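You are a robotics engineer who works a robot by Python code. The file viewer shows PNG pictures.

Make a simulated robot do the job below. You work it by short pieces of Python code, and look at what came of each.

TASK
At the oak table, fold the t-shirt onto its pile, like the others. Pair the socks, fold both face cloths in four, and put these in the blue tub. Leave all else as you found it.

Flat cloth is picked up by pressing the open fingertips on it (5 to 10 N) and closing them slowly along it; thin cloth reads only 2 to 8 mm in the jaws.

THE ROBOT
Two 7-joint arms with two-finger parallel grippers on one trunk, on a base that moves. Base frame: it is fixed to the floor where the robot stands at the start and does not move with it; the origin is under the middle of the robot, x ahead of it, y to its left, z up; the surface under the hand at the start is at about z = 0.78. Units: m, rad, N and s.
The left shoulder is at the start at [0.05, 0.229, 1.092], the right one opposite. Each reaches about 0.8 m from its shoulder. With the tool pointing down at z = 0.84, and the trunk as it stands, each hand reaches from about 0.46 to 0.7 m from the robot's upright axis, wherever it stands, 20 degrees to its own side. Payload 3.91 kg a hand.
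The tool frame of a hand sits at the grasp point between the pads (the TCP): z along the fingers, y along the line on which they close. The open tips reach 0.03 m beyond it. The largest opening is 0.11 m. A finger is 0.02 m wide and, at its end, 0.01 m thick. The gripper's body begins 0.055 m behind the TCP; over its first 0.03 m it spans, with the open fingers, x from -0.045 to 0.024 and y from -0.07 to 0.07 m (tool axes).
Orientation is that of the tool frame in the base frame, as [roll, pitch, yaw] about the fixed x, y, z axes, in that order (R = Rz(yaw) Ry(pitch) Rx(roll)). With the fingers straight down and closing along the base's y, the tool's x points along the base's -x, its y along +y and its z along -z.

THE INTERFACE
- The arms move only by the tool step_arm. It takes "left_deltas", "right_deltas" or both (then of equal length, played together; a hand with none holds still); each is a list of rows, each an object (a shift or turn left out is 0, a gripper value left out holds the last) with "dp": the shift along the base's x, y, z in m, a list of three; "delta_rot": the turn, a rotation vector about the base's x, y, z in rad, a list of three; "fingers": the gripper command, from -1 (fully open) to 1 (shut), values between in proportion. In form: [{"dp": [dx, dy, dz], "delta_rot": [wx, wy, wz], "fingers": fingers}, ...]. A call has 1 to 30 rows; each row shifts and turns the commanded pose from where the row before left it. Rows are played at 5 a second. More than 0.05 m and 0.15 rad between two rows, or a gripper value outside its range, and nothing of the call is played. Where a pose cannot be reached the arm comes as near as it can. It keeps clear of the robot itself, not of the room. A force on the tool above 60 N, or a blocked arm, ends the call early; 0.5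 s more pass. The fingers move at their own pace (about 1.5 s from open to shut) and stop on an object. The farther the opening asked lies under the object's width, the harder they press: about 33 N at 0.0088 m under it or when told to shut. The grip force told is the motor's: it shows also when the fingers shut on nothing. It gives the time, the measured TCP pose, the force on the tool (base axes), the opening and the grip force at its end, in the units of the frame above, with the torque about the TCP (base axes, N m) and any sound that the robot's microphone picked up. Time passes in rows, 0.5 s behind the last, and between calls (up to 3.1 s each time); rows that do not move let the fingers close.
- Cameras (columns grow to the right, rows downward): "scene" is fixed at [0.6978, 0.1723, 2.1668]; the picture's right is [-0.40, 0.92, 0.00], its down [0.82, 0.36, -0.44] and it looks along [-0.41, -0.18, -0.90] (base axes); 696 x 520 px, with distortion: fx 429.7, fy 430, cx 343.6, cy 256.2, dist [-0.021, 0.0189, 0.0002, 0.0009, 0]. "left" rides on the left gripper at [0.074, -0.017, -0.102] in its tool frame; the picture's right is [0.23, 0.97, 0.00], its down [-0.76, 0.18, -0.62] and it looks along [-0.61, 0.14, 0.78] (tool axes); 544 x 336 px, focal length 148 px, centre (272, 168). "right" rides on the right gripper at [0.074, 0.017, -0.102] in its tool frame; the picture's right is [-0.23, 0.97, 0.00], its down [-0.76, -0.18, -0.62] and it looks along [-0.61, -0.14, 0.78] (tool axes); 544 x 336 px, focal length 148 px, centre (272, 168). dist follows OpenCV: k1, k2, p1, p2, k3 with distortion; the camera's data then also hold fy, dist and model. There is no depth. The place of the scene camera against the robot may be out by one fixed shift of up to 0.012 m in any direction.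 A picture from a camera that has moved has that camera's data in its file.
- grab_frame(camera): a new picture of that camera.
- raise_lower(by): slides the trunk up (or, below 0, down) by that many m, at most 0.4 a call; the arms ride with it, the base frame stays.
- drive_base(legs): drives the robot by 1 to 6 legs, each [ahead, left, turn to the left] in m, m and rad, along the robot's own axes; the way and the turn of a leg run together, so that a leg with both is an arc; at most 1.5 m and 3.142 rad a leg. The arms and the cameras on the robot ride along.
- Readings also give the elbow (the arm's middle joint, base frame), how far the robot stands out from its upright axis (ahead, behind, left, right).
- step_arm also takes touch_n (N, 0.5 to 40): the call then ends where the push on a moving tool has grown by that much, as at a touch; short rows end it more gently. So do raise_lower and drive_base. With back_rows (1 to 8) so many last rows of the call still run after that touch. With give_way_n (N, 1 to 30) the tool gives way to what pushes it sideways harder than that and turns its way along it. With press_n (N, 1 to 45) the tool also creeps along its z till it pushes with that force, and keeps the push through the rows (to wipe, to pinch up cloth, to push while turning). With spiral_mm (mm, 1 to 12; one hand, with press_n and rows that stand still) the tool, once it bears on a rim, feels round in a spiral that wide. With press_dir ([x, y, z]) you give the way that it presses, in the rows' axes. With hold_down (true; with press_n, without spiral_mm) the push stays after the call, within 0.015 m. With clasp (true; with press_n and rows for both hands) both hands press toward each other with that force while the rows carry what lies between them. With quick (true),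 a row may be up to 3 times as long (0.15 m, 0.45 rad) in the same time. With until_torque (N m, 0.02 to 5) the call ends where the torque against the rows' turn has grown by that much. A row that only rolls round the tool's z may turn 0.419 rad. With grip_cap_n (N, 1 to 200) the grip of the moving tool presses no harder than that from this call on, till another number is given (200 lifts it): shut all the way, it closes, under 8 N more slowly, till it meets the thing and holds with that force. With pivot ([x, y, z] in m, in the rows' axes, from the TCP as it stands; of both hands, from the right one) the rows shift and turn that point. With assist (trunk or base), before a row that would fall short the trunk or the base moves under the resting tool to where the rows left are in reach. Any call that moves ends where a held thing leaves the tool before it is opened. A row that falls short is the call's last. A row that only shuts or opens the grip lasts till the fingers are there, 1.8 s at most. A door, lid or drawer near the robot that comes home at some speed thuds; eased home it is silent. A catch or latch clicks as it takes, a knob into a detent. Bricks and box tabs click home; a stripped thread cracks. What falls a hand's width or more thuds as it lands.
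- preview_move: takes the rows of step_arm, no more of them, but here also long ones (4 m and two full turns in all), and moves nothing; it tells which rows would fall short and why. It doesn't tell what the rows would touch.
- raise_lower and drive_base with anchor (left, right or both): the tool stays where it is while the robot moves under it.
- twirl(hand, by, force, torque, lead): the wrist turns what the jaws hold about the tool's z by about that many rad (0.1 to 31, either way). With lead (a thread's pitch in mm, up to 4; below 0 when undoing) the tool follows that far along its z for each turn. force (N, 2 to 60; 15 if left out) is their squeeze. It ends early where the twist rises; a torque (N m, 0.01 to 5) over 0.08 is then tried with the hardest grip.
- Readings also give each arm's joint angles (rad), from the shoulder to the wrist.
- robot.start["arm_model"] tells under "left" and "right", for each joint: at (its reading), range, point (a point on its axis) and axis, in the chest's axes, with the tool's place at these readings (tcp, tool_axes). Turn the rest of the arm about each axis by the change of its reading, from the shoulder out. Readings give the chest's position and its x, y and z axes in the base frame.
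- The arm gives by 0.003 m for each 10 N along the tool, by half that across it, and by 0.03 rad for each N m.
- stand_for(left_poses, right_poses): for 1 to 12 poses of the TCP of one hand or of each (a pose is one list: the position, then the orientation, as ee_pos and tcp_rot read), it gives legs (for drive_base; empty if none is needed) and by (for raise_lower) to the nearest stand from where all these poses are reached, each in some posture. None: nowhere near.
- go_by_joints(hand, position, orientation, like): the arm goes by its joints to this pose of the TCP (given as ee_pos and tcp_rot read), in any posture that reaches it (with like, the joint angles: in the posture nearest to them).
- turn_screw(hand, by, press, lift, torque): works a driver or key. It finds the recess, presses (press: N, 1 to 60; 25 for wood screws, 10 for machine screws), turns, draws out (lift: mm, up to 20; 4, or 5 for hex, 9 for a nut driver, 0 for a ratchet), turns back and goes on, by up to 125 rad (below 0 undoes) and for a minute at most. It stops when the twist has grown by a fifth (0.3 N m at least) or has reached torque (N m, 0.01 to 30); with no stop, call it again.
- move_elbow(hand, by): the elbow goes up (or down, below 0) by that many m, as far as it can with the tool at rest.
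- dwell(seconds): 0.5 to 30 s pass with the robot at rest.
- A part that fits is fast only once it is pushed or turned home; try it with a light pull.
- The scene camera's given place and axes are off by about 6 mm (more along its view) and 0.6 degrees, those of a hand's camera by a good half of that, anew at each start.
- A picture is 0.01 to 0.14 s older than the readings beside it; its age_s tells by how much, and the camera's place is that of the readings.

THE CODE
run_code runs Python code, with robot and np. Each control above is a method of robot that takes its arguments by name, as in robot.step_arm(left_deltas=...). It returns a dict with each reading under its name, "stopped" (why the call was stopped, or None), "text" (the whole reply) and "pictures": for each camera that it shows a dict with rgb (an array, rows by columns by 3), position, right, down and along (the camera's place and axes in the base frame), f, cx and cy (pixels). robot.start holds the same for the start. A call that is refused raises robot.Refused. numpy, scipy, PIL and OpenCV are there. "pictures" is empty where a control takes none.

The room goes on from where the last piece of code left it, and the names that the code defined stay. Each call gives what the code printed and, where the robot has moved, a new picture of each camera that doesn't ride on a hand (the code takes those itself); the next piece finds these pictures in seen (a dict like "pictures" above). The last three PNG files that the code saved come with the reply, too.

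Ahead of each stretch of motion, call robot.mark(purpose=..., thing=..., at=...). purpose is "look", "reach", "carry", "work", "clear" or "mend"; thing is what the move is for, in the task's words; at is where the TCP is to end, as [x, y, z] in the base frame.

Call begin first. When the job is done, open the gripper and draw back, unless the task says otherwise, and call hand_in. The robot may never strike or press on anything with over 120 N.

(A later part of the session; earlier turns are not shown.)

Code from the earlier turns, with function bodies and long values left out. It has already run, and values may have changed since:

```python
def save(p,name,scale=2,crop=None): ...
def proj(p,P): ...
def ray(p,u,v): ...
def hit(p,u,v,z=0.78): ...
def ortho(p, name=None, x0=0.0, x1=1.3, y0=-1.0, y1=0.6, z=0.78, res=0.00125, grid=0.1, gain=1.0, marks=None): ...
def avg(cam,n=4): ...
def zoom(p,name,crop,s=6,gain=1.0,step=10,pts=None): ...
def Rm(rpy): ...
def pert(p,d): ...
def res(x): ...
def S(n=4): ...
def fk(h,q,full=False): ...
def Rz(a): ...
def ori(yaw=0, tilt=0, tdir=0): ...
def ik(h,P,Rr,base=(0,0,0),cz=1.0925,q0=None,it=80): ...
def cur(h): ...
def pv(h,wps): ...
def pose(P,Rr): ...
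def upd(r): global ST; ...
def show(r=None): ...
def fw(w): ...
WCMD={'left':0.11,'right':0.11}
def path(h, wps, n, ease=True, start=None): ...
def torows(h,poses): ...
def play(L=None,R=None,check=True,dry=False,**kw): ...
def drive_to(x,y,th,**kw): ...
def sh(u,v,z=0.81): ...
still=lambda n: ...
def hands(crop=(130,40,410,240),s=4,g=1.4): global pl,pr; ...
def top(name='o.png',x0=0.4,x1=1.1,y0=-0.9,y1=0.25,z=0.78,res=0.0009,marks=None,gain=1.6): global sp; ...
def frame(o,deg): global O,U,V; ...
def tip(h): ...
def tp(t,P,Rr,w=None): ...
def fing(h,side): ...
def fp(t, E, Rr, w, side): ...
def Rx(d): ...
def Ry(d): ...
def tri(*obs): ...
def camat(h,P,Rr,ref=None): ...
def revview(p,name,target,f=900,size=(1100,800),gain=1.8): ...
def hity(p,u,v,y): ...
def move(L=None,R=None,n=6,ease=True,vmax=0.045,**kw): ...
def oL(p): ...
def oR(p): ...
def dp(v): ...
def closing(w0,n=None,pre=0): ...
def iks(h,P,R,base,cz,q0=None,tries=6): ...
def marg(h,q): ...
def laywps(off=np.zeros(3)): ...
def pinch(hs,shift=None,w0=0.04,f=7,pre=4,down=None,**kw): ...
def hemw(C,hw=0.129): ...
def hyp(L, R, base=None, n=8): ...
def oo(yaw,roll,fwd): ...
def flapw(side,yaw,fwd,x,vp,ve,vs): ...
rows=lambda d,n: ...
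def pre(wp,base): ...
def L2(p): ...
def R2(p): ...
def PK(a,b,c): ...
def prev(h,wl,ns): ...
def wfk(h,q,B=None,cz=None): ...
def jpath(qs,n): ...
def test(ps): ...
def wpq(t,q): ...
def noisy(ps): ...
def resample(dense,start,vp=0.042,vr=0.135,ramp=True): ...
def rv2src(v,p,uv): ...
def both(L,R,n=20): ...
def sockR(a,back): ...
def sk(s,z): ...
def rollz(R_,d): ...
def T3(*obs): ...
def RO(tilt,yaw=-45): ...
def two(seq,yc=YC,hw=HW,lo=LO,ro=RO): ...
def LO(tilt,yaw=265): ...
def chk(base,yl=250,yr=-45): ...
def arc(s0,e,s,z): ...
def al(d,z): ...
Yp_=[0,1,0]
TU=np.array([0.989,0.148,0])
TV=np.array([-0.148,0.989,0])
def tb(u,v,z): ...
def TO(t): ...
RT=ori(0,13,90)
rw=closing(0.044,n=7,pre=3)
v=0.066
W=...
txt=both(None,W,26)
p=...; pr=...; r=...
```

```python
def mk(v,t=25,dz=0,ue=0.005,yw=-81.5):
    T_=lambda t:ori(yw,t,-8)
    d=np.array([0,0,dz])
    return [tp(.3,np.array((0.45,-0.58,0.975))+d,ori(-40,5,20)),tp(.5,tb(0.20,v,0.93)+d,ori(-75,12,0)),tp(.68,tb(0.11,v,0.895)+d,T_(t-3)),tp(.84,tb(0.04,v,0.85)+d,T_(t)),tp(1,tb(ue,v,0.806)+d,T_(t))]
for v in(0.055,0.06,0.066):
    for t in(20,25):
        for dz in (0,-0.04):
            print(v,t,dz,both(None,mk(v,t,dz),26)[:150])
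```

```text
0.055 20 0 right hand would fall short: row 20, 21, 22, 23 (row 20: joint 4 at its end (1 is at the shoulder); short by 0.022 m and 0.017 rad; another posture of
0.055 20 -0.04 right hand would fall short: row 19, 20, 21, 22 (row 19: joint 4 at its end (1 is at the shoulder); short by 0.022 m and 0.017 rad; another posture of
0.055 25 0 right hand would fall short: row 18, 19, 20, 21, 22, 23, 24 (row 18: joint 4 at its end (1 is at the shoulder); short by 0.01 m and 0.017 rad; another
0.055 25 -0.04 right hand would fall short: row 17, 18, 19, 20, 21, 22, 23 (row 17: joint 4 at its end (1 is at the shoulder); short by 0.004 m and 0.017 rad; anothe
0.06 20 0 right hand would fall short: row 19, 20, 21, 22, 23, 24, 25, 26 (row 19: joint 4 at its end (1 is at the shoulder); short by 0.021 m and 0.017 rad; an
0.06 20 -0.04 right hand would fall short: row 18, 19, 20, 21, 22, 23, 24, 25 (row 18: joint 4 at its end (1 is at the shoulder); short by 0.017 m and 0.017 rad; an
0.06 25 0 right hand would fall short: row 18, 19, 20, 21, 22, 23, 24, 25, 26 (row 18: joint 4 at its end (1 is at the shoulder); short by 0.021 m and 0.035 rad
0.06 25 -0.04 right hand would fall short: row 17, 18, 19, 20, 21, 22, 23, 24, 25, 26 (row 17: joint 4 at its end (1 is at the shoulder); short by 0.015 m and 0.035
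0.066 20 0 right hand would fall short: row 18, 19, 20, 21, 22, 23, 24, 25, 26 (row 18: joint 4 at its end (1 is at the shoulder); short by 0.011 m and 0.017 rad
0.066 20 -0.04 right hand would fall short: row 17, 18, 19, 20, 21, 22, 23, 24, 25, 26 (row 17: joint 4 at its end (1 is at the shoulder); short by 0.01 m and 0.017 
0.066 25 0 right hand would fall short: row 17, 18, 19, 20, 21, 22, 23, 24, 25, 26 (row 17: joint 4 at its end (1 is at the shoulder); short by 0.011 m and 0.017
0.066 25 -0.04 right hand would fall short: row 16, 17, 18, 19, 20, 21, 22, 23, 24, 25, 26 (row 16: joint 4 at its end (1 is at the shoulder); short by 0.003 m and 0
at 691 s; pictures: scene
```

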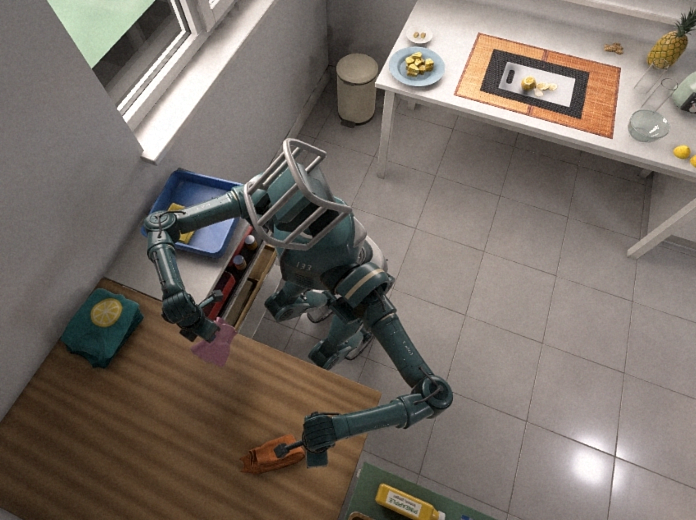

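```python
def dense(h,W,n,start=None):
    return [(0,p[0],p[1],None) for p in path(h,W,n,ease=False,start=start)]
Wd=dense('right',mk(0.066),26)
for b in[(0.162,-0.11,-0.412),(0.162,-0.09,-0.412),(0.162,-0.07,-0.412),(0.2,-0.08,-0.412),(0.22,-0.08,-0.45),(0.22,-0.1,-0.55),(0.2,-0.1,-0.5),(0.18,-0.12,-0.55)]:
    print(b,hyp(None,Wd,b)[:200])
```

```text
(0.162, -0.11, -0.412) every row is in reach
(0.162, -0.09, -0.412) every row is in reach
(0.162, -0.07, -0.412) every row is in reach
(0.2, -0.08, -0.412) every row is in reach
(0.22, -0.08, -0.45) every row is in reach
(0.22, -0.1, -0.55) every row is in reach
(0.2, -0.1, -0.5) every row is in reach
(0.18, -0.12, -0.55) every row is in reach
at 691 s; pictures: scene
```

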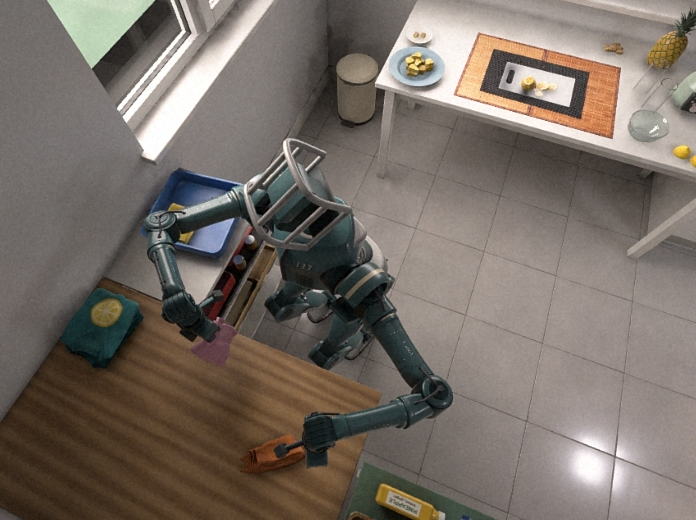

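```python
Rs=ori(30,13,-60)
Wsock=[tp(.5,(0.66,-0.10,0.92),ori(20,5,-60)),tp(.8,(0.705,0.012,0.85),Rs),tp(1,(0.705,0.012,0.79),Rs)]
Wsd=dense('right',Wsock,14)
Lp=cur('left')
for b in[(0.162,-0.11,-0.412),(0.2,-0.08,-0.412),(0.22,-0.08,-0.35),(0.24,-0.08,-0.3),(0.24,-0.05,-0.3),(0.26,-0.05,-0.4),(0.22,-0.1,-0.15),(0.2,-0.1,0.0)]:
    print(b,'\n  sock',hyp(None,Wsd,b)[:260],'\n  pink',hyp(None,Wd,b)[:160])
```

```text
(0.162, -0.11, -0.412) 
  sock right hand would fall short: row 7, 8, 9, 10, 11 (row 7: joint 2 at its end (1 is at the shoulder); short by 0.032 m and 0.07 rad; no clear posture reaches the last pose from here; it does with the base 0.0 m ahead and 0.2 to the left; with assist the robot lo 
  pink every row is in reach
(0.2, -0.08, -0.412) 
  sock right hand would fall short: row 8, 9, 10, 11 (row 8: joint 2 at its end (1 is at the shoulder); short by 0.016 m and 0.017 rad; no clear posture reaches the last pose from here; it does with the base 0.141 m ahead and 0.141 to the left; with assist the robot  
  pink every row is in reach
(0.22, -0.08, -0.35) 
  sock right hand would fall short: row 9, 10, 11, 12, 13, 14 (row 9: joint 2 at its end (1 is at the shoulder); short by 0.023 m and 0.035 rad; no clear posture reaches the last pose from here; it does with the base 0.071 m ahead and 0.071 to the left; it does with  
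  pink right hand would fall short: row 21, 22, 23, 24, 25, 26 (row 21: joint 2 at its end (1 is at the shoulder); short by 0.018 m and 0.017 rad; another posture of t
(0.24, -0.08, -0.3) 
  sock right hand would fall short: row 10, 11, 12, 13, 14 (row 10: joint 2 at its end (1 is at the shoulder); short by 0.031 m and 0.052 rad; no clear posture reaches the last pose from here; it does with the base 0.071 m ahead and 0.071 to the left; it does with th 
  pink right hand would fall short: row 19, 20, 21, 22, 23, 24, 25, 26 (row 19: joint 2, 6 at its end (1 is at the shoulder); short by 0.007 m and 0.0 rad; another pos
(0.24, -0.05, -0.3) 
  sock right hand would fall short: row 11, 12, 13, 14 (row 11: joint 2 at its end (1 is at the shoulder); short by 0.026 m and 0.052 rad; no clear posture reaches the last pose from here; it does with the base 0.071 m ahead and 0.071 to the left; it does with the to 
  pink right hand would fall short: row 20, 21, 22, 23, 24, 25, 26 (row 20: joint 2, 6 at its end (1 is at the shoulder); short by 0.009 m and 0.0 rad; another posture
(0.26, -0.05, -0.4) 
  sock right hand would fall short: row 10, 11, 12, 13, 14 (row 10: joint 2 at its end (1 is at the shoulder); short by 0.028 m and 0.035 rad; no clear posture reaches the last pose from here; it does with the base 0.071 m ahead and 0.071 to the left; it does with th 
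  pink right hand would fall short: row 22, 23, 24, 25, 26 (row 22: joint 2 at its end (1 is at the shoulder); short by 0.015 m and 0.017 rad; another posture of the a
(0.22, -0.1, -0.15) 
  sock right hand would fall short: row 10, 11, 12, 13, 14 (row 10: joint 2 at its end (1 is at the shoulder); short by 0.006 m and 0.017 rad; no clear posture reaches the last pose from here; it does with the base 0.071 m ahead and 0.071 to the left; it does with th 
  pink right hand would fall short: row 17, 18, 19, 20, 21, 22, 23, 24, 25, 26 (row 17: joint 2, 6 at its end (1 is at the shoulder); short by 0.011 m and 0.017 rad; a
(0.2, -0.1, 0.0) 
  sock every row is in reach 
  pink right hand would fall short: row 15, 16, 17, 18, 19, 20, 21, 22, 23, 24, 25, 26 (row 15: joint 2, 6 at its end (1 is at the shoulder); short by 0.004 m and 0.0
at 691 s; pictures: scene
```

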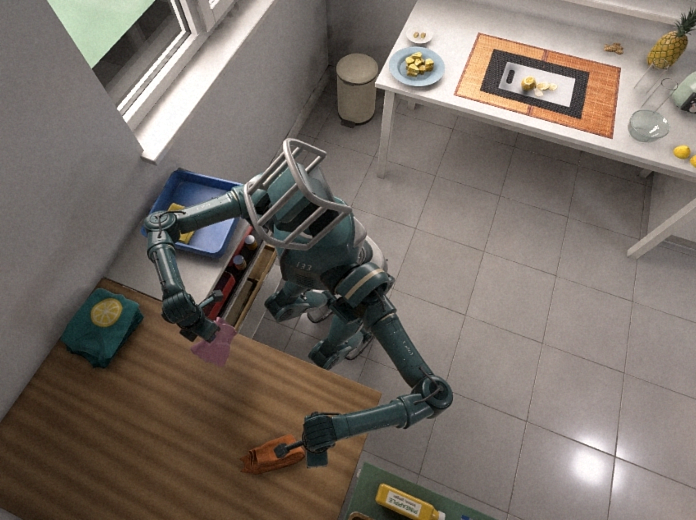

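```python
W=mk(0.066)
robot.mark(purpose='carry',thing='pink face cloth',at=[float(a) for a in W[-1][1]])
r=drive_to(0.162,-0.105,-0.412);show(r)
W[0]=tp(.3,(0.44,-0.53,0.98),ori(-42,5,20))
txt=both(None,W,28);print(txt)
if txt.startswith('every'):
    r=move(R=W,n=28)
    show(r);print(tip('right'))
    pr=avg('right',2);zoom(pr,'r.png',(130,10,430,240),4,1.4)
    p=S(3);zoom(p,'s.png',(120,150,280,290),6,1.3)
```

```text
t 692.2 stopped None base [0.1628, -0.1062, -0.41] chest [0.1618, -0.1046, 1.0471] out [0.48, 0.3, 0.59, 0.35]
left [0.6961, 0.116, 0.9891] [-3.053, -0.152, -1.056] F [0.1, 0.9, 0.0] w 0.0326 0.1 q [ 1.84  1.42 -1.45  1.87 -1.47  1.77 -0.17] el [0.4771, 0.339, 1.067]
right [0.5584, -0.2781, 1.0152] [3.059, 0.014, 3.009] F [-0.4, 0.1, 0.1] w 0.008 32.3 q [ 1.79  0.26 -1.35  1.54  1.81 -1.77  1.06] el [0.3629, -0.5091, 1.118]
every row is in reach
t 699.1 stopped None base [0.1628, -0.106, -0.41] chest [0.1618, -0.1045, 1.047] out [0.48, 0.3, 0.59, 0.53]
left [0.6961, 0.1161, 0.9891] [-3.053, -0.152, -1.056] F [0.3, 1.0, -0.1] w 0.0326 0.0 q [ 1.85  1.42 -1.45  1.87 -1.47  1.77 -0.17] el [0.4771, 0.339, 1.067]
right [0.14, -0.6023, 0.8333] [2.719, 0.122, 1.696] F [0.1, -0.1, 0.9] w 0.0075 30.4 q [ 1.72  2.55 -1.77  2.37  1.59 -1.18  0.81] el [-0.182, -0.4121, 1.006]
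[ 0.15262329 -0.60406723  0.80614251]
at 700 s; pictures: scene, r.png, s.png
```

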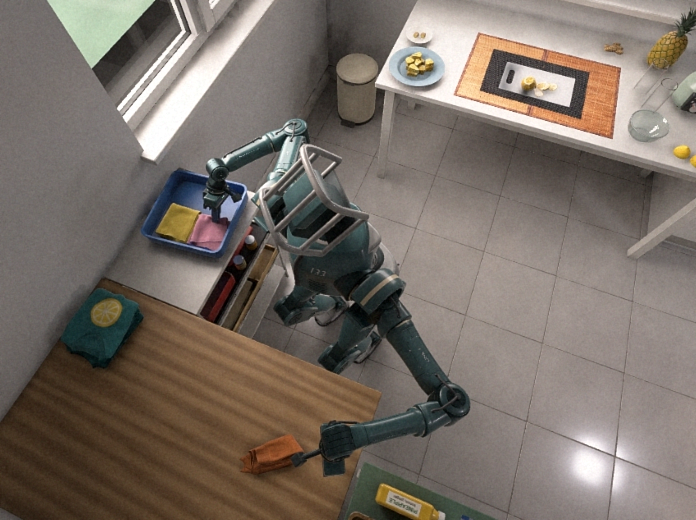

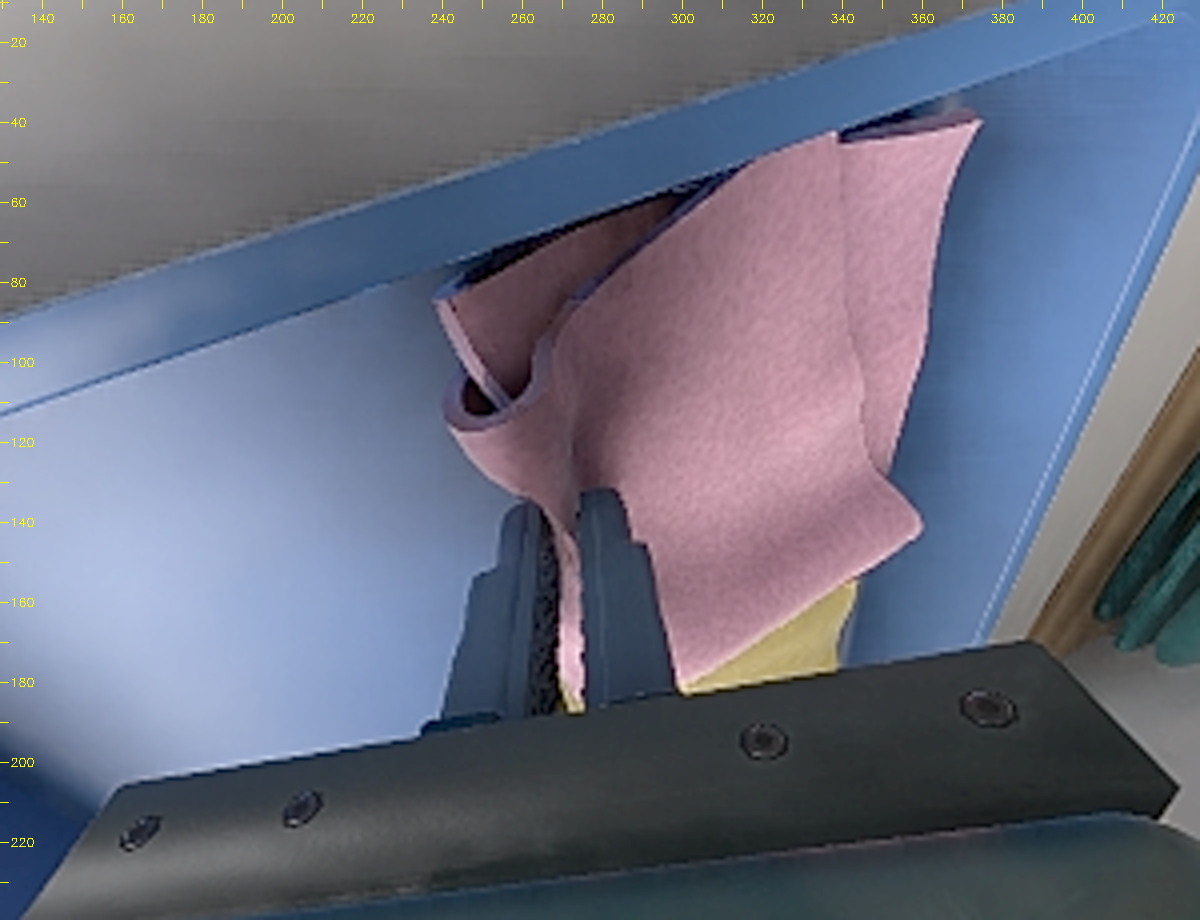

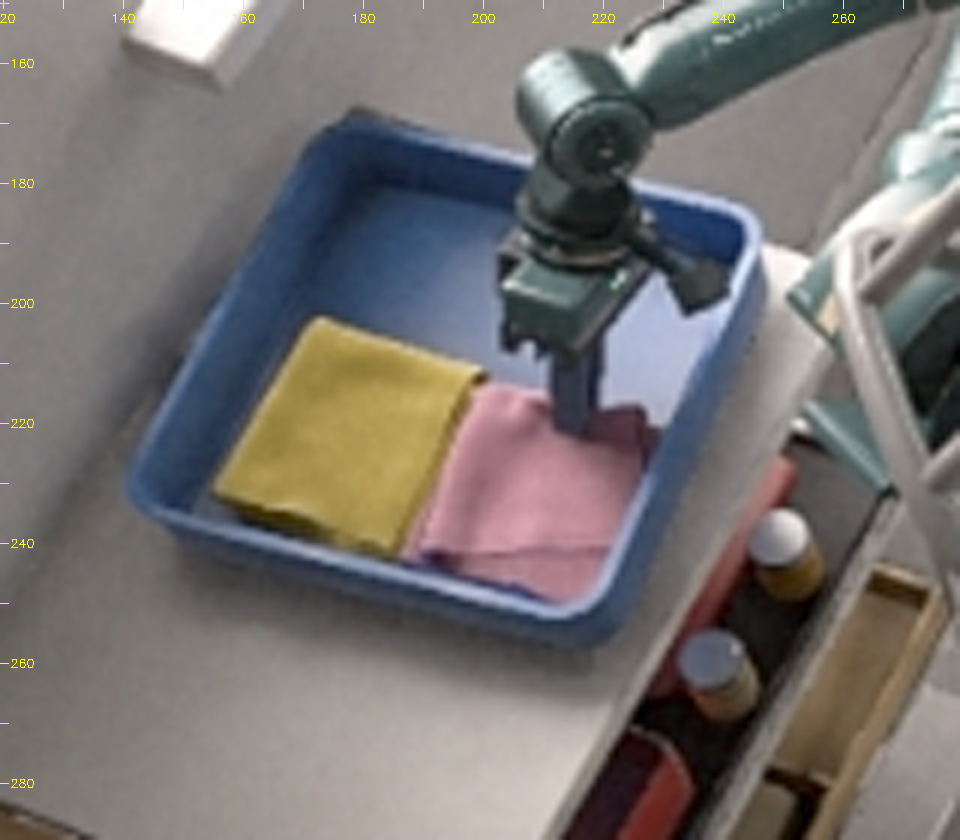

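```python
p=S(5)
ortho(p,'o1.png',x0=-0.05,x1=0.36,y0=-0.88,y1=-0.45,z=0.79,res=0.0005,grid=0.05,gain=1.2)
zoom(pr,'r.png',(200,0,420,200),5,1.2,pts=[tb(0.133,0.136,0.783),tb(0.133,0.07,0.783),tb(0.133,0.0,0.783),tb(0.07,0.136,0.783),tb(0,0.136,0.783)])
```

```text
at 700 s; pictures: o1.png, r.png
```

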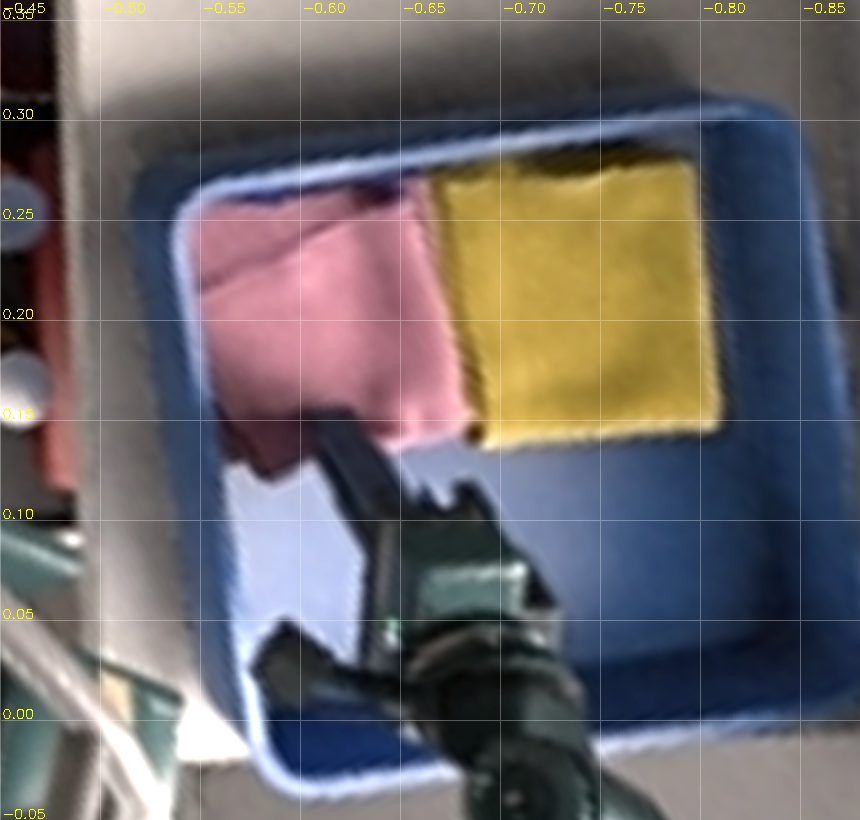

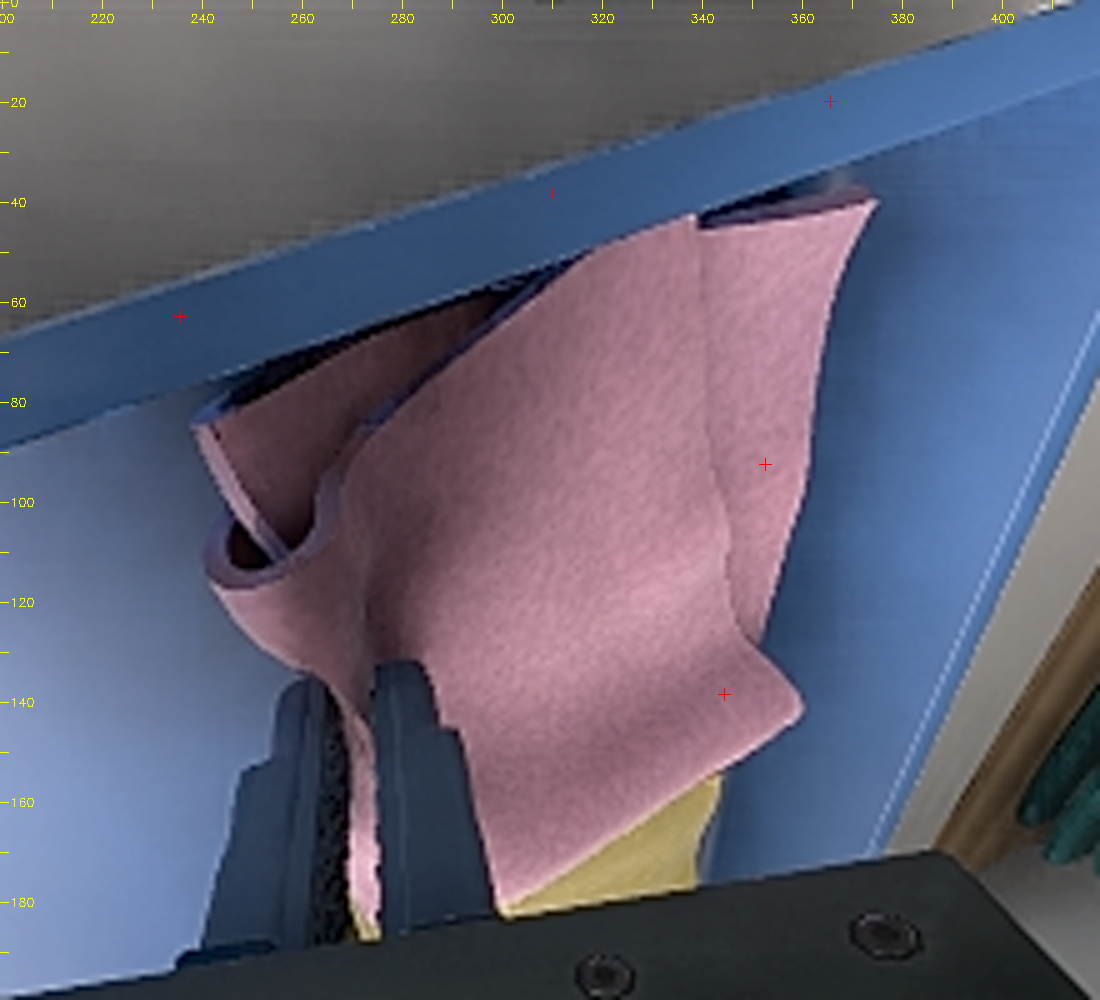

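```python
W1=[tp(1,tb(-0.009,0.063,0.80),TO(25))]
txt=both(None,W1,3);print(txt)
if txt.startswith('every'):
    robot.mark(purpose='carry',thing='pink face cloth',at=[float(a) for a in W1[-1][1]])
    r=move(R=W1,n=3);show(r)
    fi=fing('right',TU)
    W=[fp(.45,fi+[0,0,.006],TO(12),.04,TU),fp(.7,fi-TU*.008+[0,0,.04],TO(8),.044,TU),tp(1,tb(.03,0.05,.92),TO(5),.044)]
    txt=both(None,W,14);print(txt)
    if txt.startswith('every') and not r['stopped']:
        robot.mark(purpose='clear',thing='pink face cloth',at=[float(a) for a in W[-1][1]])
        r=move(R=W,n=14);show(r)
    pr=avg('right',2);zoom(pr,'r.png',(130,10,430,240),4,1.4)
    p=S(4);ortho(p,'o1.png',x0=-0.05,x1=0.36,y0=-0.88,y1=-0.45,z=0.79,res=0.0005,grid=0.05,gain=1.2)
```

```text
every row is in reach
t 700.7 stopped None base [0.1628, -0.106, -0.41] chest [0.1618, -0.1042, 1.0476] out [0.48, 0.3, 0.59, 0.54]
left [0.6961, 0.1163, 0.989] [-3.053, -0.152, -1.056] F [0.3, 1.0, -0.1] w 0.0326 0.0 q [ 1.85  1.42 -1.45  1.88 -1.47  1.76 -0.17] el [0.4769, 0.339, 1.0681]
right [0.1261, -0.6073, 0.8277] [2.719, 0.119, 1.693] F [0.6, 0.0, 3.1] w 0.0075 30.8 q [ 1.63  2.56 -1.77  2.34  1.64 -1.1   0.74] el [-0.1849, -0.407, 1.028]
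every row is in reach
t 703.9 stopped None base [0.1628, -0.106, -0.41] chest [0.1617, -0.1045, 1.0472] out [0.48, 0.3, 0.59, 0.57]
left [0.696, 0.116, 0.9892] [-3.053, -0.152, -1.056] F [0.1, 1.0, -0.1] w 0.0326 0.0 q [ 1.85  1.42 -1.45  1.87 -1.47  1.77 -0.17] el [0.4769, 0.339, 1.0681]
right [0.1766, -0.6155, 0.9493] [3.06, 0.023, 1.714] F [-0.5, 0.0, 0.3] w 0.0444 0.1 q [ 1.4   2.12 -1.12  2.26  1.85 -1.66  1.21] el [-0.1221, -0.5301, 1.081]
at 704 s; pictures: scene, r.png, o1.png
```

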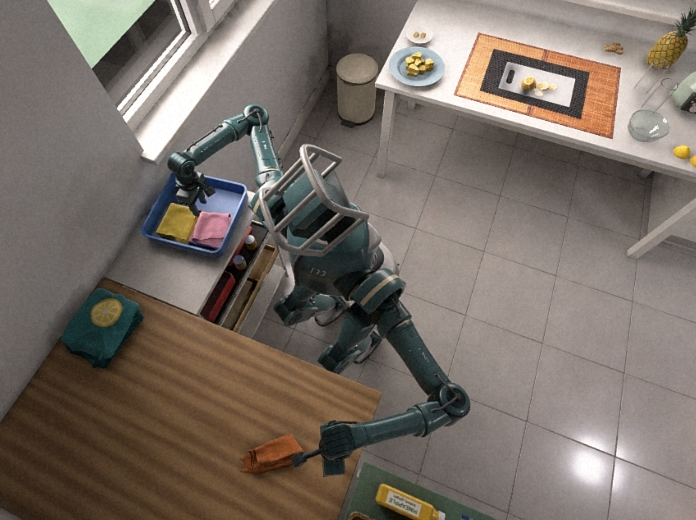

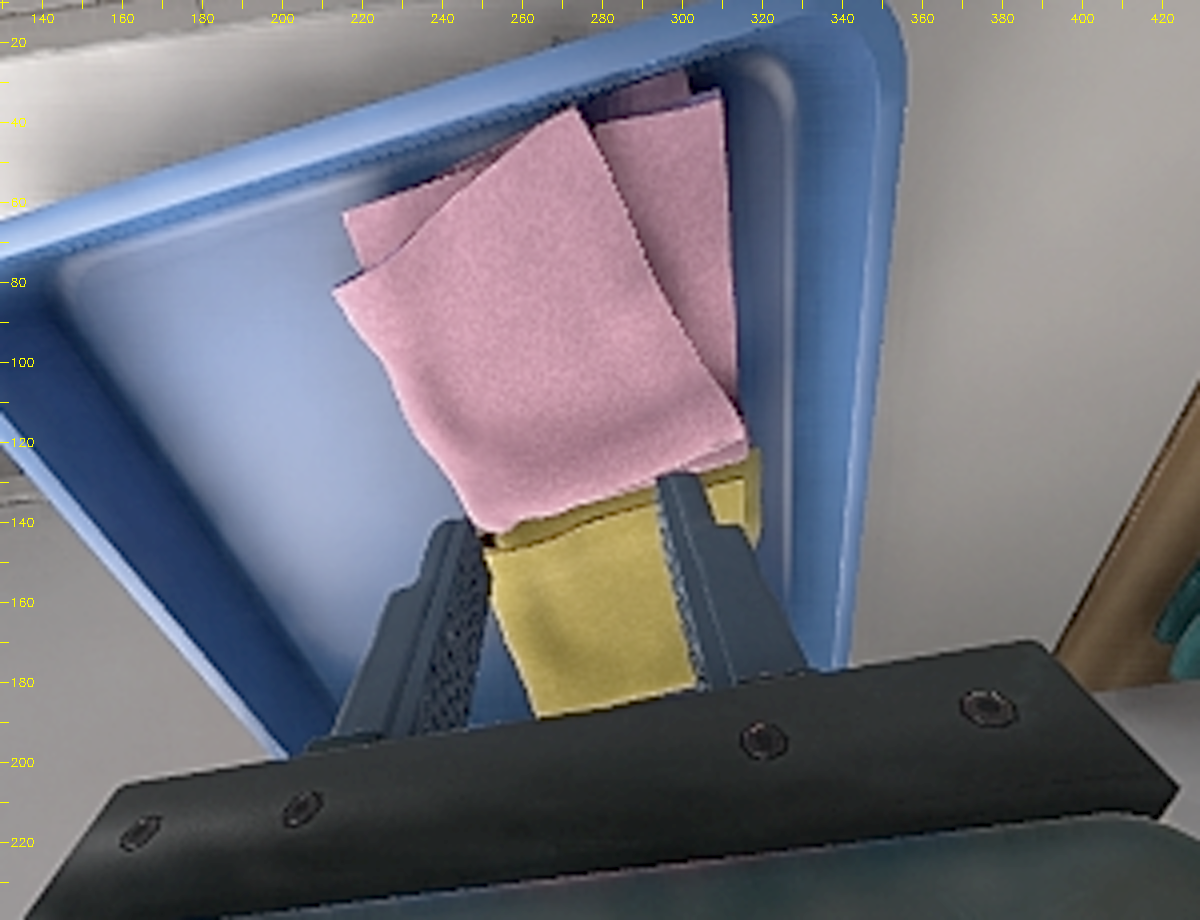

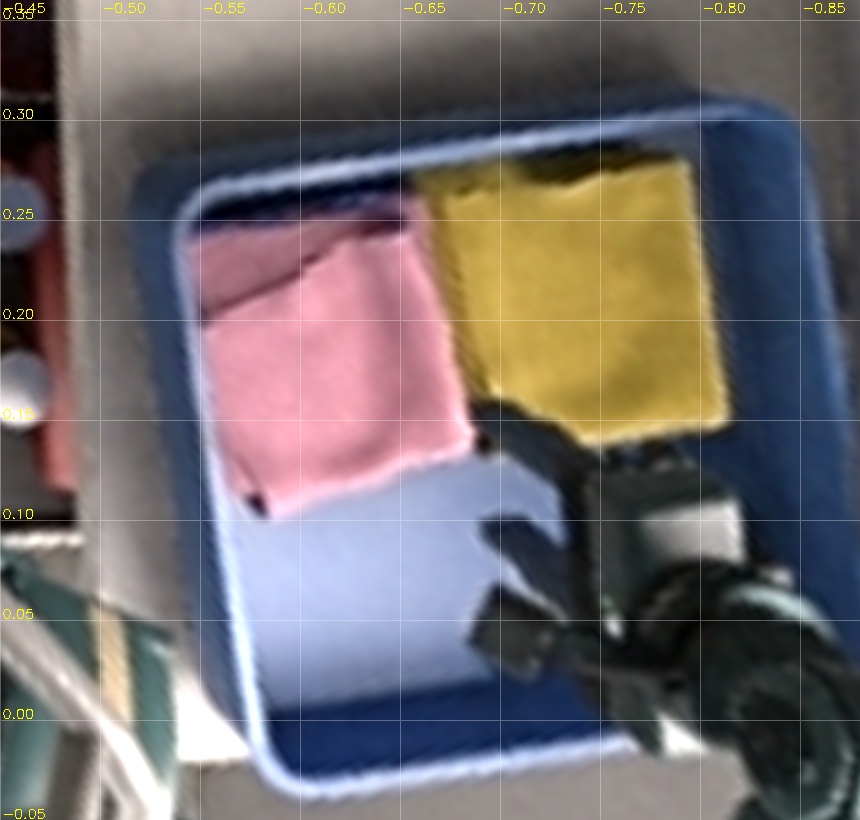

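```python
pr=avg('right',4)
ortho(pr,'o2.png',x0=0.05,x1=0.33,y0=-0.75,y1=-0.48,z=0.795,res=0.0003,grid=0.05,gain=1.2)
zoom(pr,'r.png',(200,10,330,150),8,1.3)
for n_,uv,z in[('top corner',(273,36),0.798),('2nd',(309.5,32),0.794),('bottom',(301,26.5),0.787),('top fold',(212.5,81.5),0.796),('inner fold',(215.5,62.5),0.792),('top far',(316,119),0.80),('fold far',(249,142),0.8)]:
    P=hit(pr,uv[0],uv[1],z);d=P-tb(0,0,z);print(n_,P.round(3),round(d@TU,3),round(d@TV,3))
```

```text
top corner [ 0.198 -0.528  0.798] 0.062 0.135
2nd [ 0.247 -0.527  0.794] 0.11 0.128
bottom [ 0.237 -0.521  0.787] 0.101 0.136
top fold [ 0.105 -0.57   0.796] -0.036 0.106
inner fold [ 0.116 -0.549  0.792] -0.023 0.126
top far [ 0.266 -0.643  0.8  ] 0.111 0.01
fold far [ 0.141 -0.673  0.8  ] -0.017 -0.001
at 704 s; pictures: o2.png, r.png
```

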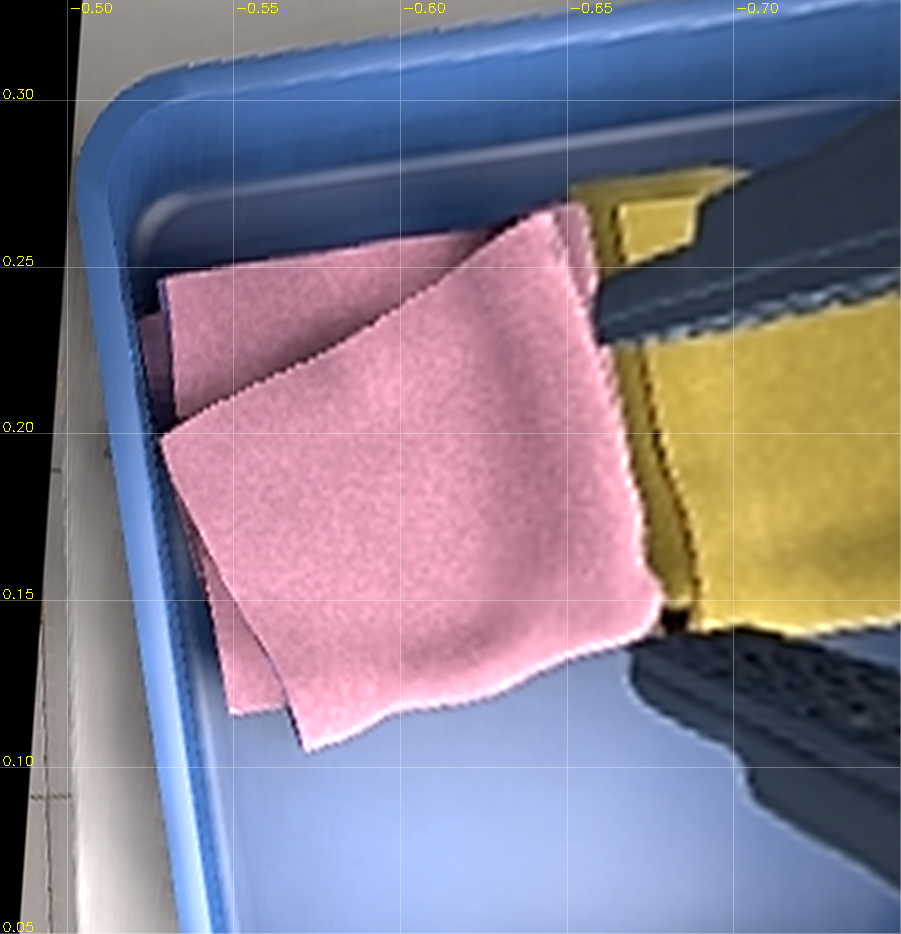

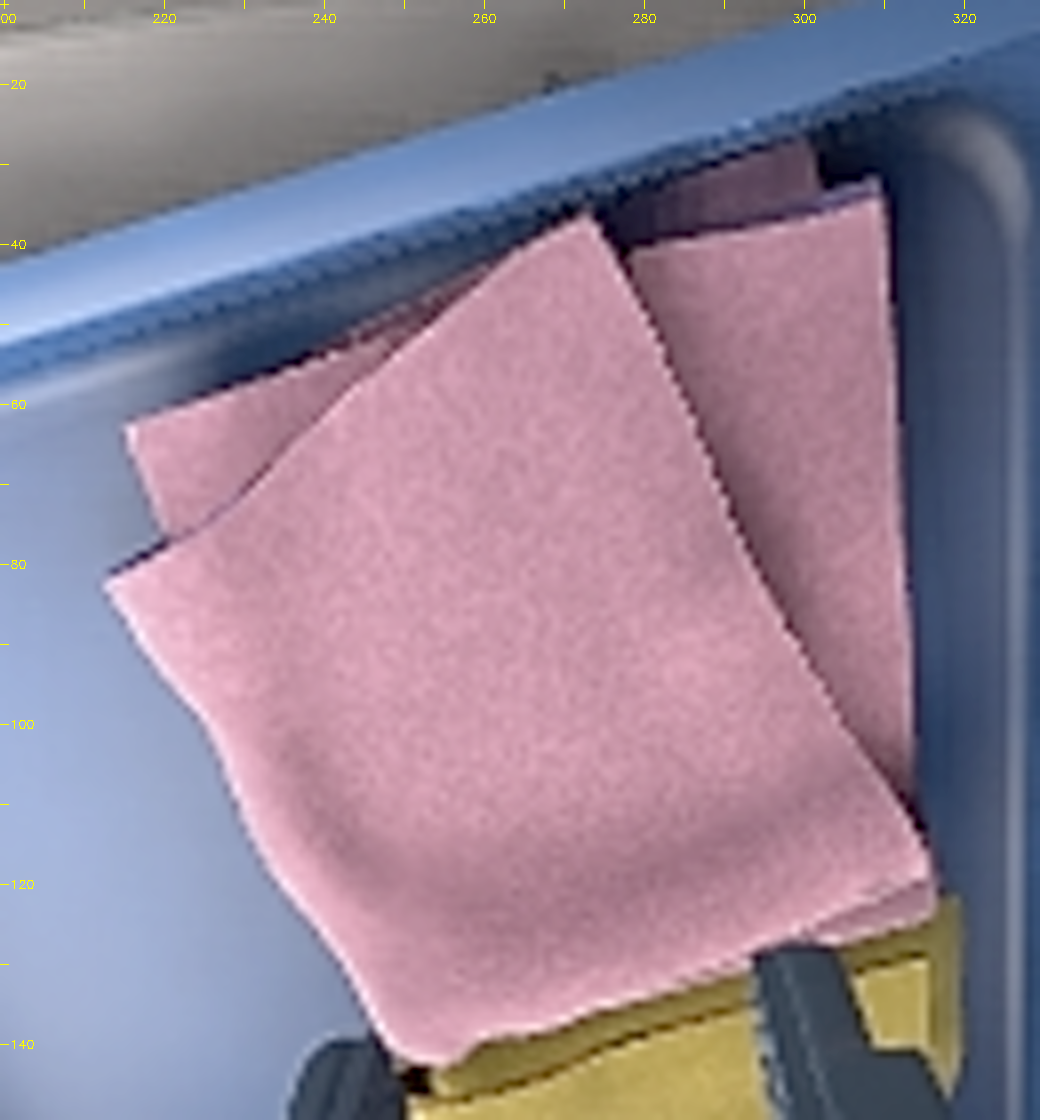

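```python
for Rk,nm in[(TO(0),'t0'),(TO(-6),'t-6'),(TO(6),'t6'),(ori(-81.5,8,98),'lean+v')]:
    W=[tp(.4,tb(0.036,0.104,0.85),Rk,0.004),tp(.6,tb(0.037,0.108,0.797),Rk,0.004),tp(.8,tb(0.07,0.111,0.797),Rk,0.004),tp(1,tb(0.075,0.10,0.90),Rk,0.004)]
    print(nm,both(None,W,20)[:250])
```

```text
t0 every row is in reach
t-6 every row is in reach
t6 right hand would fall short: row 13 (row 13: joint 4 at its end (1 is at the shoulder); short by 0.006 m and 0.0 rad; another posture of the arm reaches the last pose; with assist the robot looks for a place from which the rows are in reach)
lean+v every row is in reach
at 704 s; pictures: scene
```

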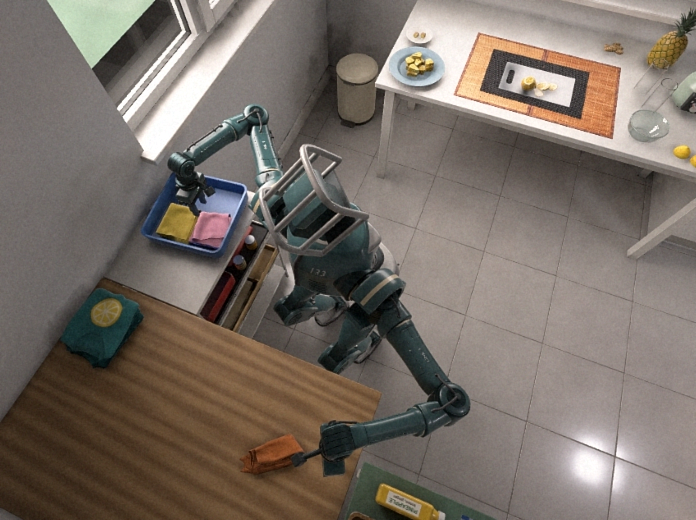

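```python
Rk=ori(-81.5,6,98)
W=[tp(.6,tb(0.034,0.098,0.845),Rk,0.016),tp(1,tb(0.034,0.108,0.802),Rk,0.016)]
robot.mark(purpose='mend',thing='pink face cloth',at=[float(a) for a in tp(1,tb(0.066,0.111,0.797),Rk)[1]])
r=move(R=W,n=7);show(r)
pr=avg('right',2);zoom(pr,'r0.png',(130,10,430,240),4,1.4)
d=(TU*0.030+TV*0.003)/8
rows=still(4)+[{'dp':[float(d[0]),float(d[1]),0]} for _ in range(8)]
r=upd(robot.step_arm(right_deltas=rows,press_n=3,press_dir=[0,0,-1]));show(r);print(tip('right'))
pr=avg('right',2);zoom(pr,'r.png',(130,10,430,240),4,1.4)
p=S(4);ortho(p,'o1.png',x0=-0.05,x1=0.36,y0=-0.88,y1=-0.45,z=0.79,res=0.0005,grid=0.05,gain=1.2)
```

```text
t 705.7 stopped None base [0.1628, -0.106, -0.41] chest [0.1615, -0.1046, 1.0478] out [0.48, 0.3, 0.59, 0.57]
left [0.6961, 0.1162, 0.9891] [-3.053, -0.152, -1.056] F [0.3, 0.9, 0.0] w 0.0326 0.0 q [ 1.85  1.42 -1.45  1.88 -1.47  1.76 -0.17] el [0.4769, 0.339, 1.0681]
right [0.175, -0.5614, 0.8319] [-3.136, -0.103, 1.718] F [-0.8, 0.2, 1.8] w 0.0162 0.2 q [ 1.26  2.08 -1.48  2.41  1.64 -1.37  1.34] el [-0.1109, -0.5423, 1.09]
t 708.6 stopped None base [0.1628, -0.106, -0.41] chest [0.1614, -0.1046, 1.0477] out [0.48, 0.3, 0.59, 0.58]
left [0.696, 0.1162, 0.9891] [-3.053, -0.152, -1.056] F [0.3, 0.9, -0.1] w 0.0326 0.0 q [ 1.85  1.42 -1.45  1.88 -1.47  1.76 -0.17] el [0.4769, 0.339, 1.0681]
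right [0.2043, -0.554, 0.831] [-3.135, -0.103, 1.717] F [-1.0, -0.6, 2.5] w 0.0162 0.0 q [ 1.25  1.96 -1.44  2.4   1.63 -1.39  1.45] el [-0.086, -0.568, 1.081]
[ 0.20365498 -0.55097725  0.80115964]
at 709 s; pictures: scene, r0.png, r.png, o1.png
```

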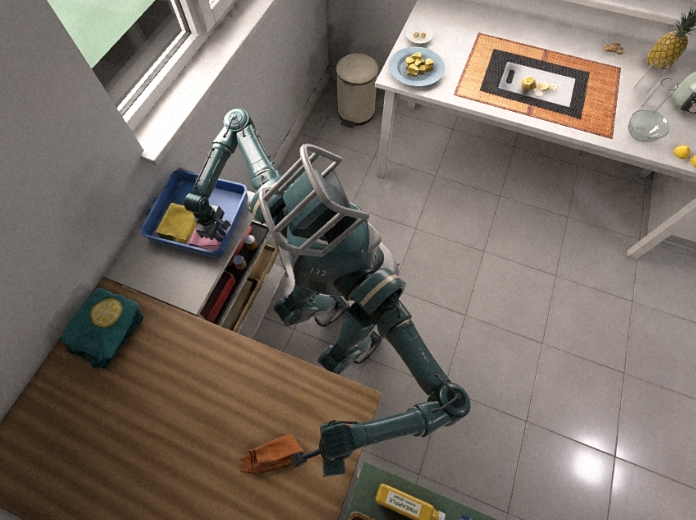

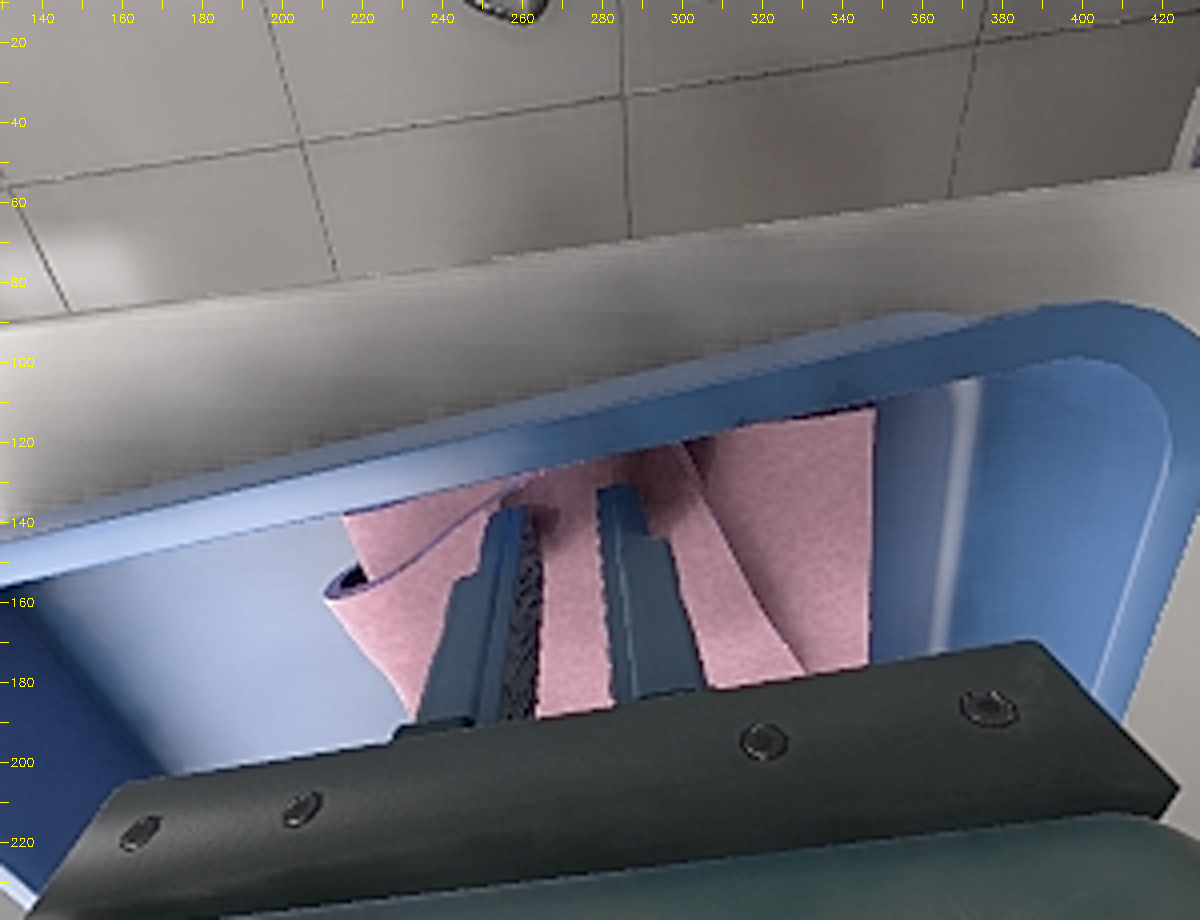

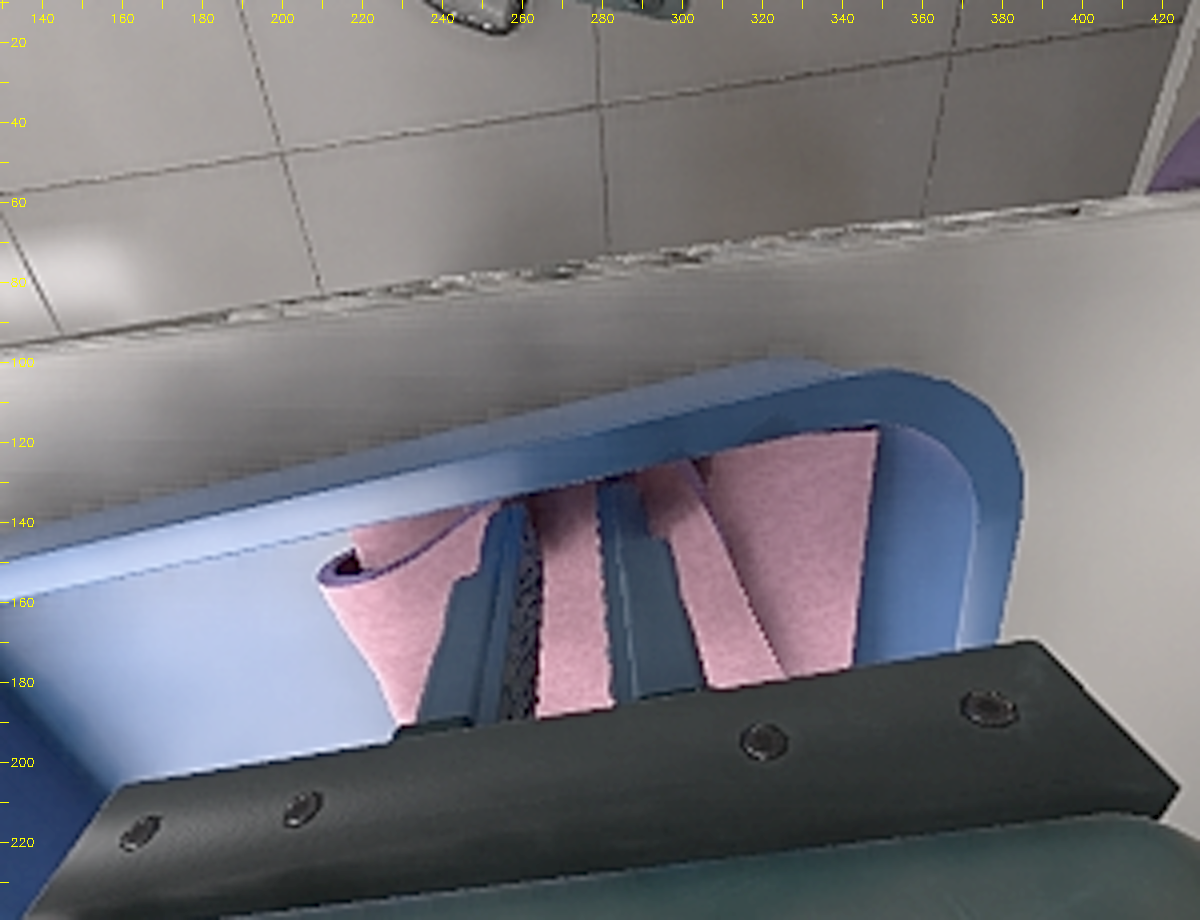

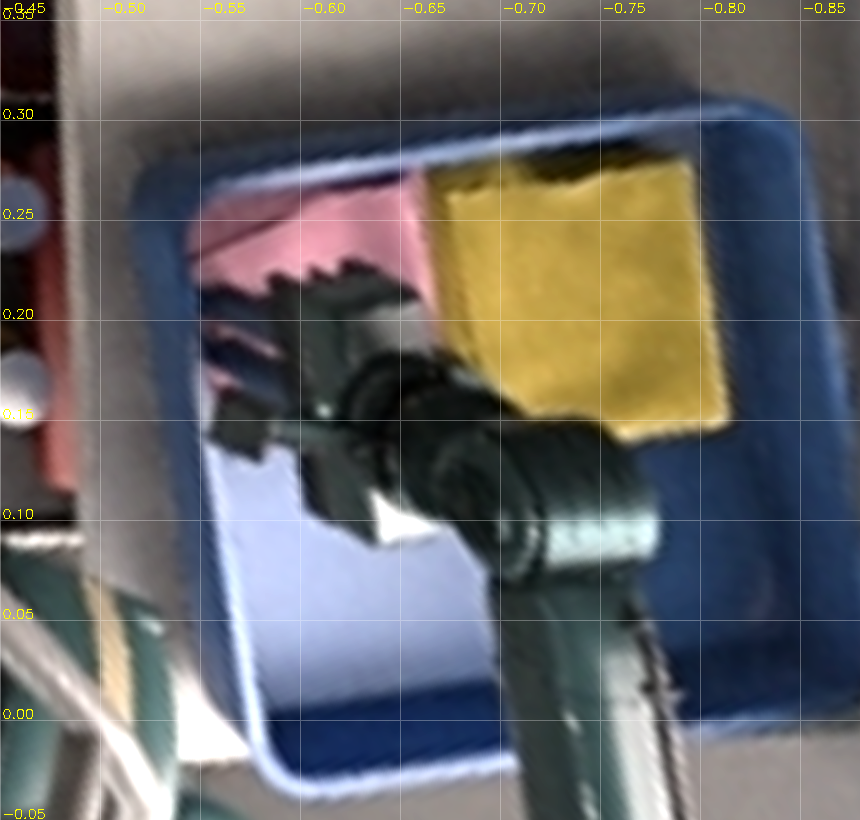

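```python
d=(-TU*0.029-TV*0.006)/6
robot.mark(purpose='mend',thing='pink face cloth',at=[float(a) for a in tb(0.066,0.09,0.855)])
rows=still(1)+[{'dp':[float(d[0]),float(d[1]),0]} for _ in range(6)]
r=upd(robot.step_arm(right_deltas=rows,press_n=3,press_dir=[0,0,-1]));show(r);print(tip('right'))
Rk2=ori(-64,0,0)
W=[tp(.4,tip('right')+[0,0,0.016],Rk,0.016),tp(1,tb(0.068,0.085,0.828),Rk2,0.036)]
r=move(R=W,n=6);show(r)
pr=avg('right',4);zoom(pr,'r.png',(170,50,400,220),5,1.4)
ortho(pr,'o2.png',x0=0.08,x1=0.33,y0=-0.70,y1=-0.48,z=0.80,res=0.0003,grid=0.05,gain=1.2)
p=S(4);ortho(p,'o1.png',x0=-0.05,x1=0.36,y0=-0.88,y1=-0.45,z=0.79,res=0.0005,grid=0.05,gain=1.2)
```

```text
t 710.5 stopped None base [0.1628, -0.106, -0.41] chest [0.1615, -0.1045, 1.0477] out [0.48, 0.3, 0.59, 0.57]
left [0.6961, 0.1162, 0.989] [-3.053, -0.152, -1.056] F [0.2, 0.9, 0.0] w 0.0326 0.0 q [ 1.85  1.42 -1.45  1.88 -1.47  1.76 -0.17] el [0.4769, 0.339, 1.0681]
right [0.1767, -0.5642, 0.8303] [-3.136, -0.104, 1.717] F [0.5, 0.6, 2.4] w 0.0162 0.0 q [ 1.24  2.07 -1.47  2.4   1.64 -1.36  1.33] el [-0.1082, -0.5441, 1.092]
[ 0.17608031 -0.56114334  0.80046256]
t 712.1 stopped None base [0.1628, -0.106, -0.41] chest [0.1615, -0.1047, 1.0477] out [0.48, 0.3, 0.59, 0.59]
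left [0.6961, 0.116, 0.9892] [-3.053, -0.152, -1.056] F [0.3, 1.0, 0.0] w 0.0326 0.0 q [ 1.85  1.42 -1.45  1.88 -1.47  1.76 -0.17] el [0.4769, 0.339, 1.0681]
right [0.2125, -0.5762, 0.8576] [3.136, -0.002, 2.028] F [-0.2, 0.2, 0.3] w 0.0364 0.1 q [ 1.25  1.96 -1.33  2.39  1.62 -1.44  1.15] el [-0.086, -0.5671, 1.0839]
at 712 s; pictures: scene, r.png, o2.png, o1.png
```

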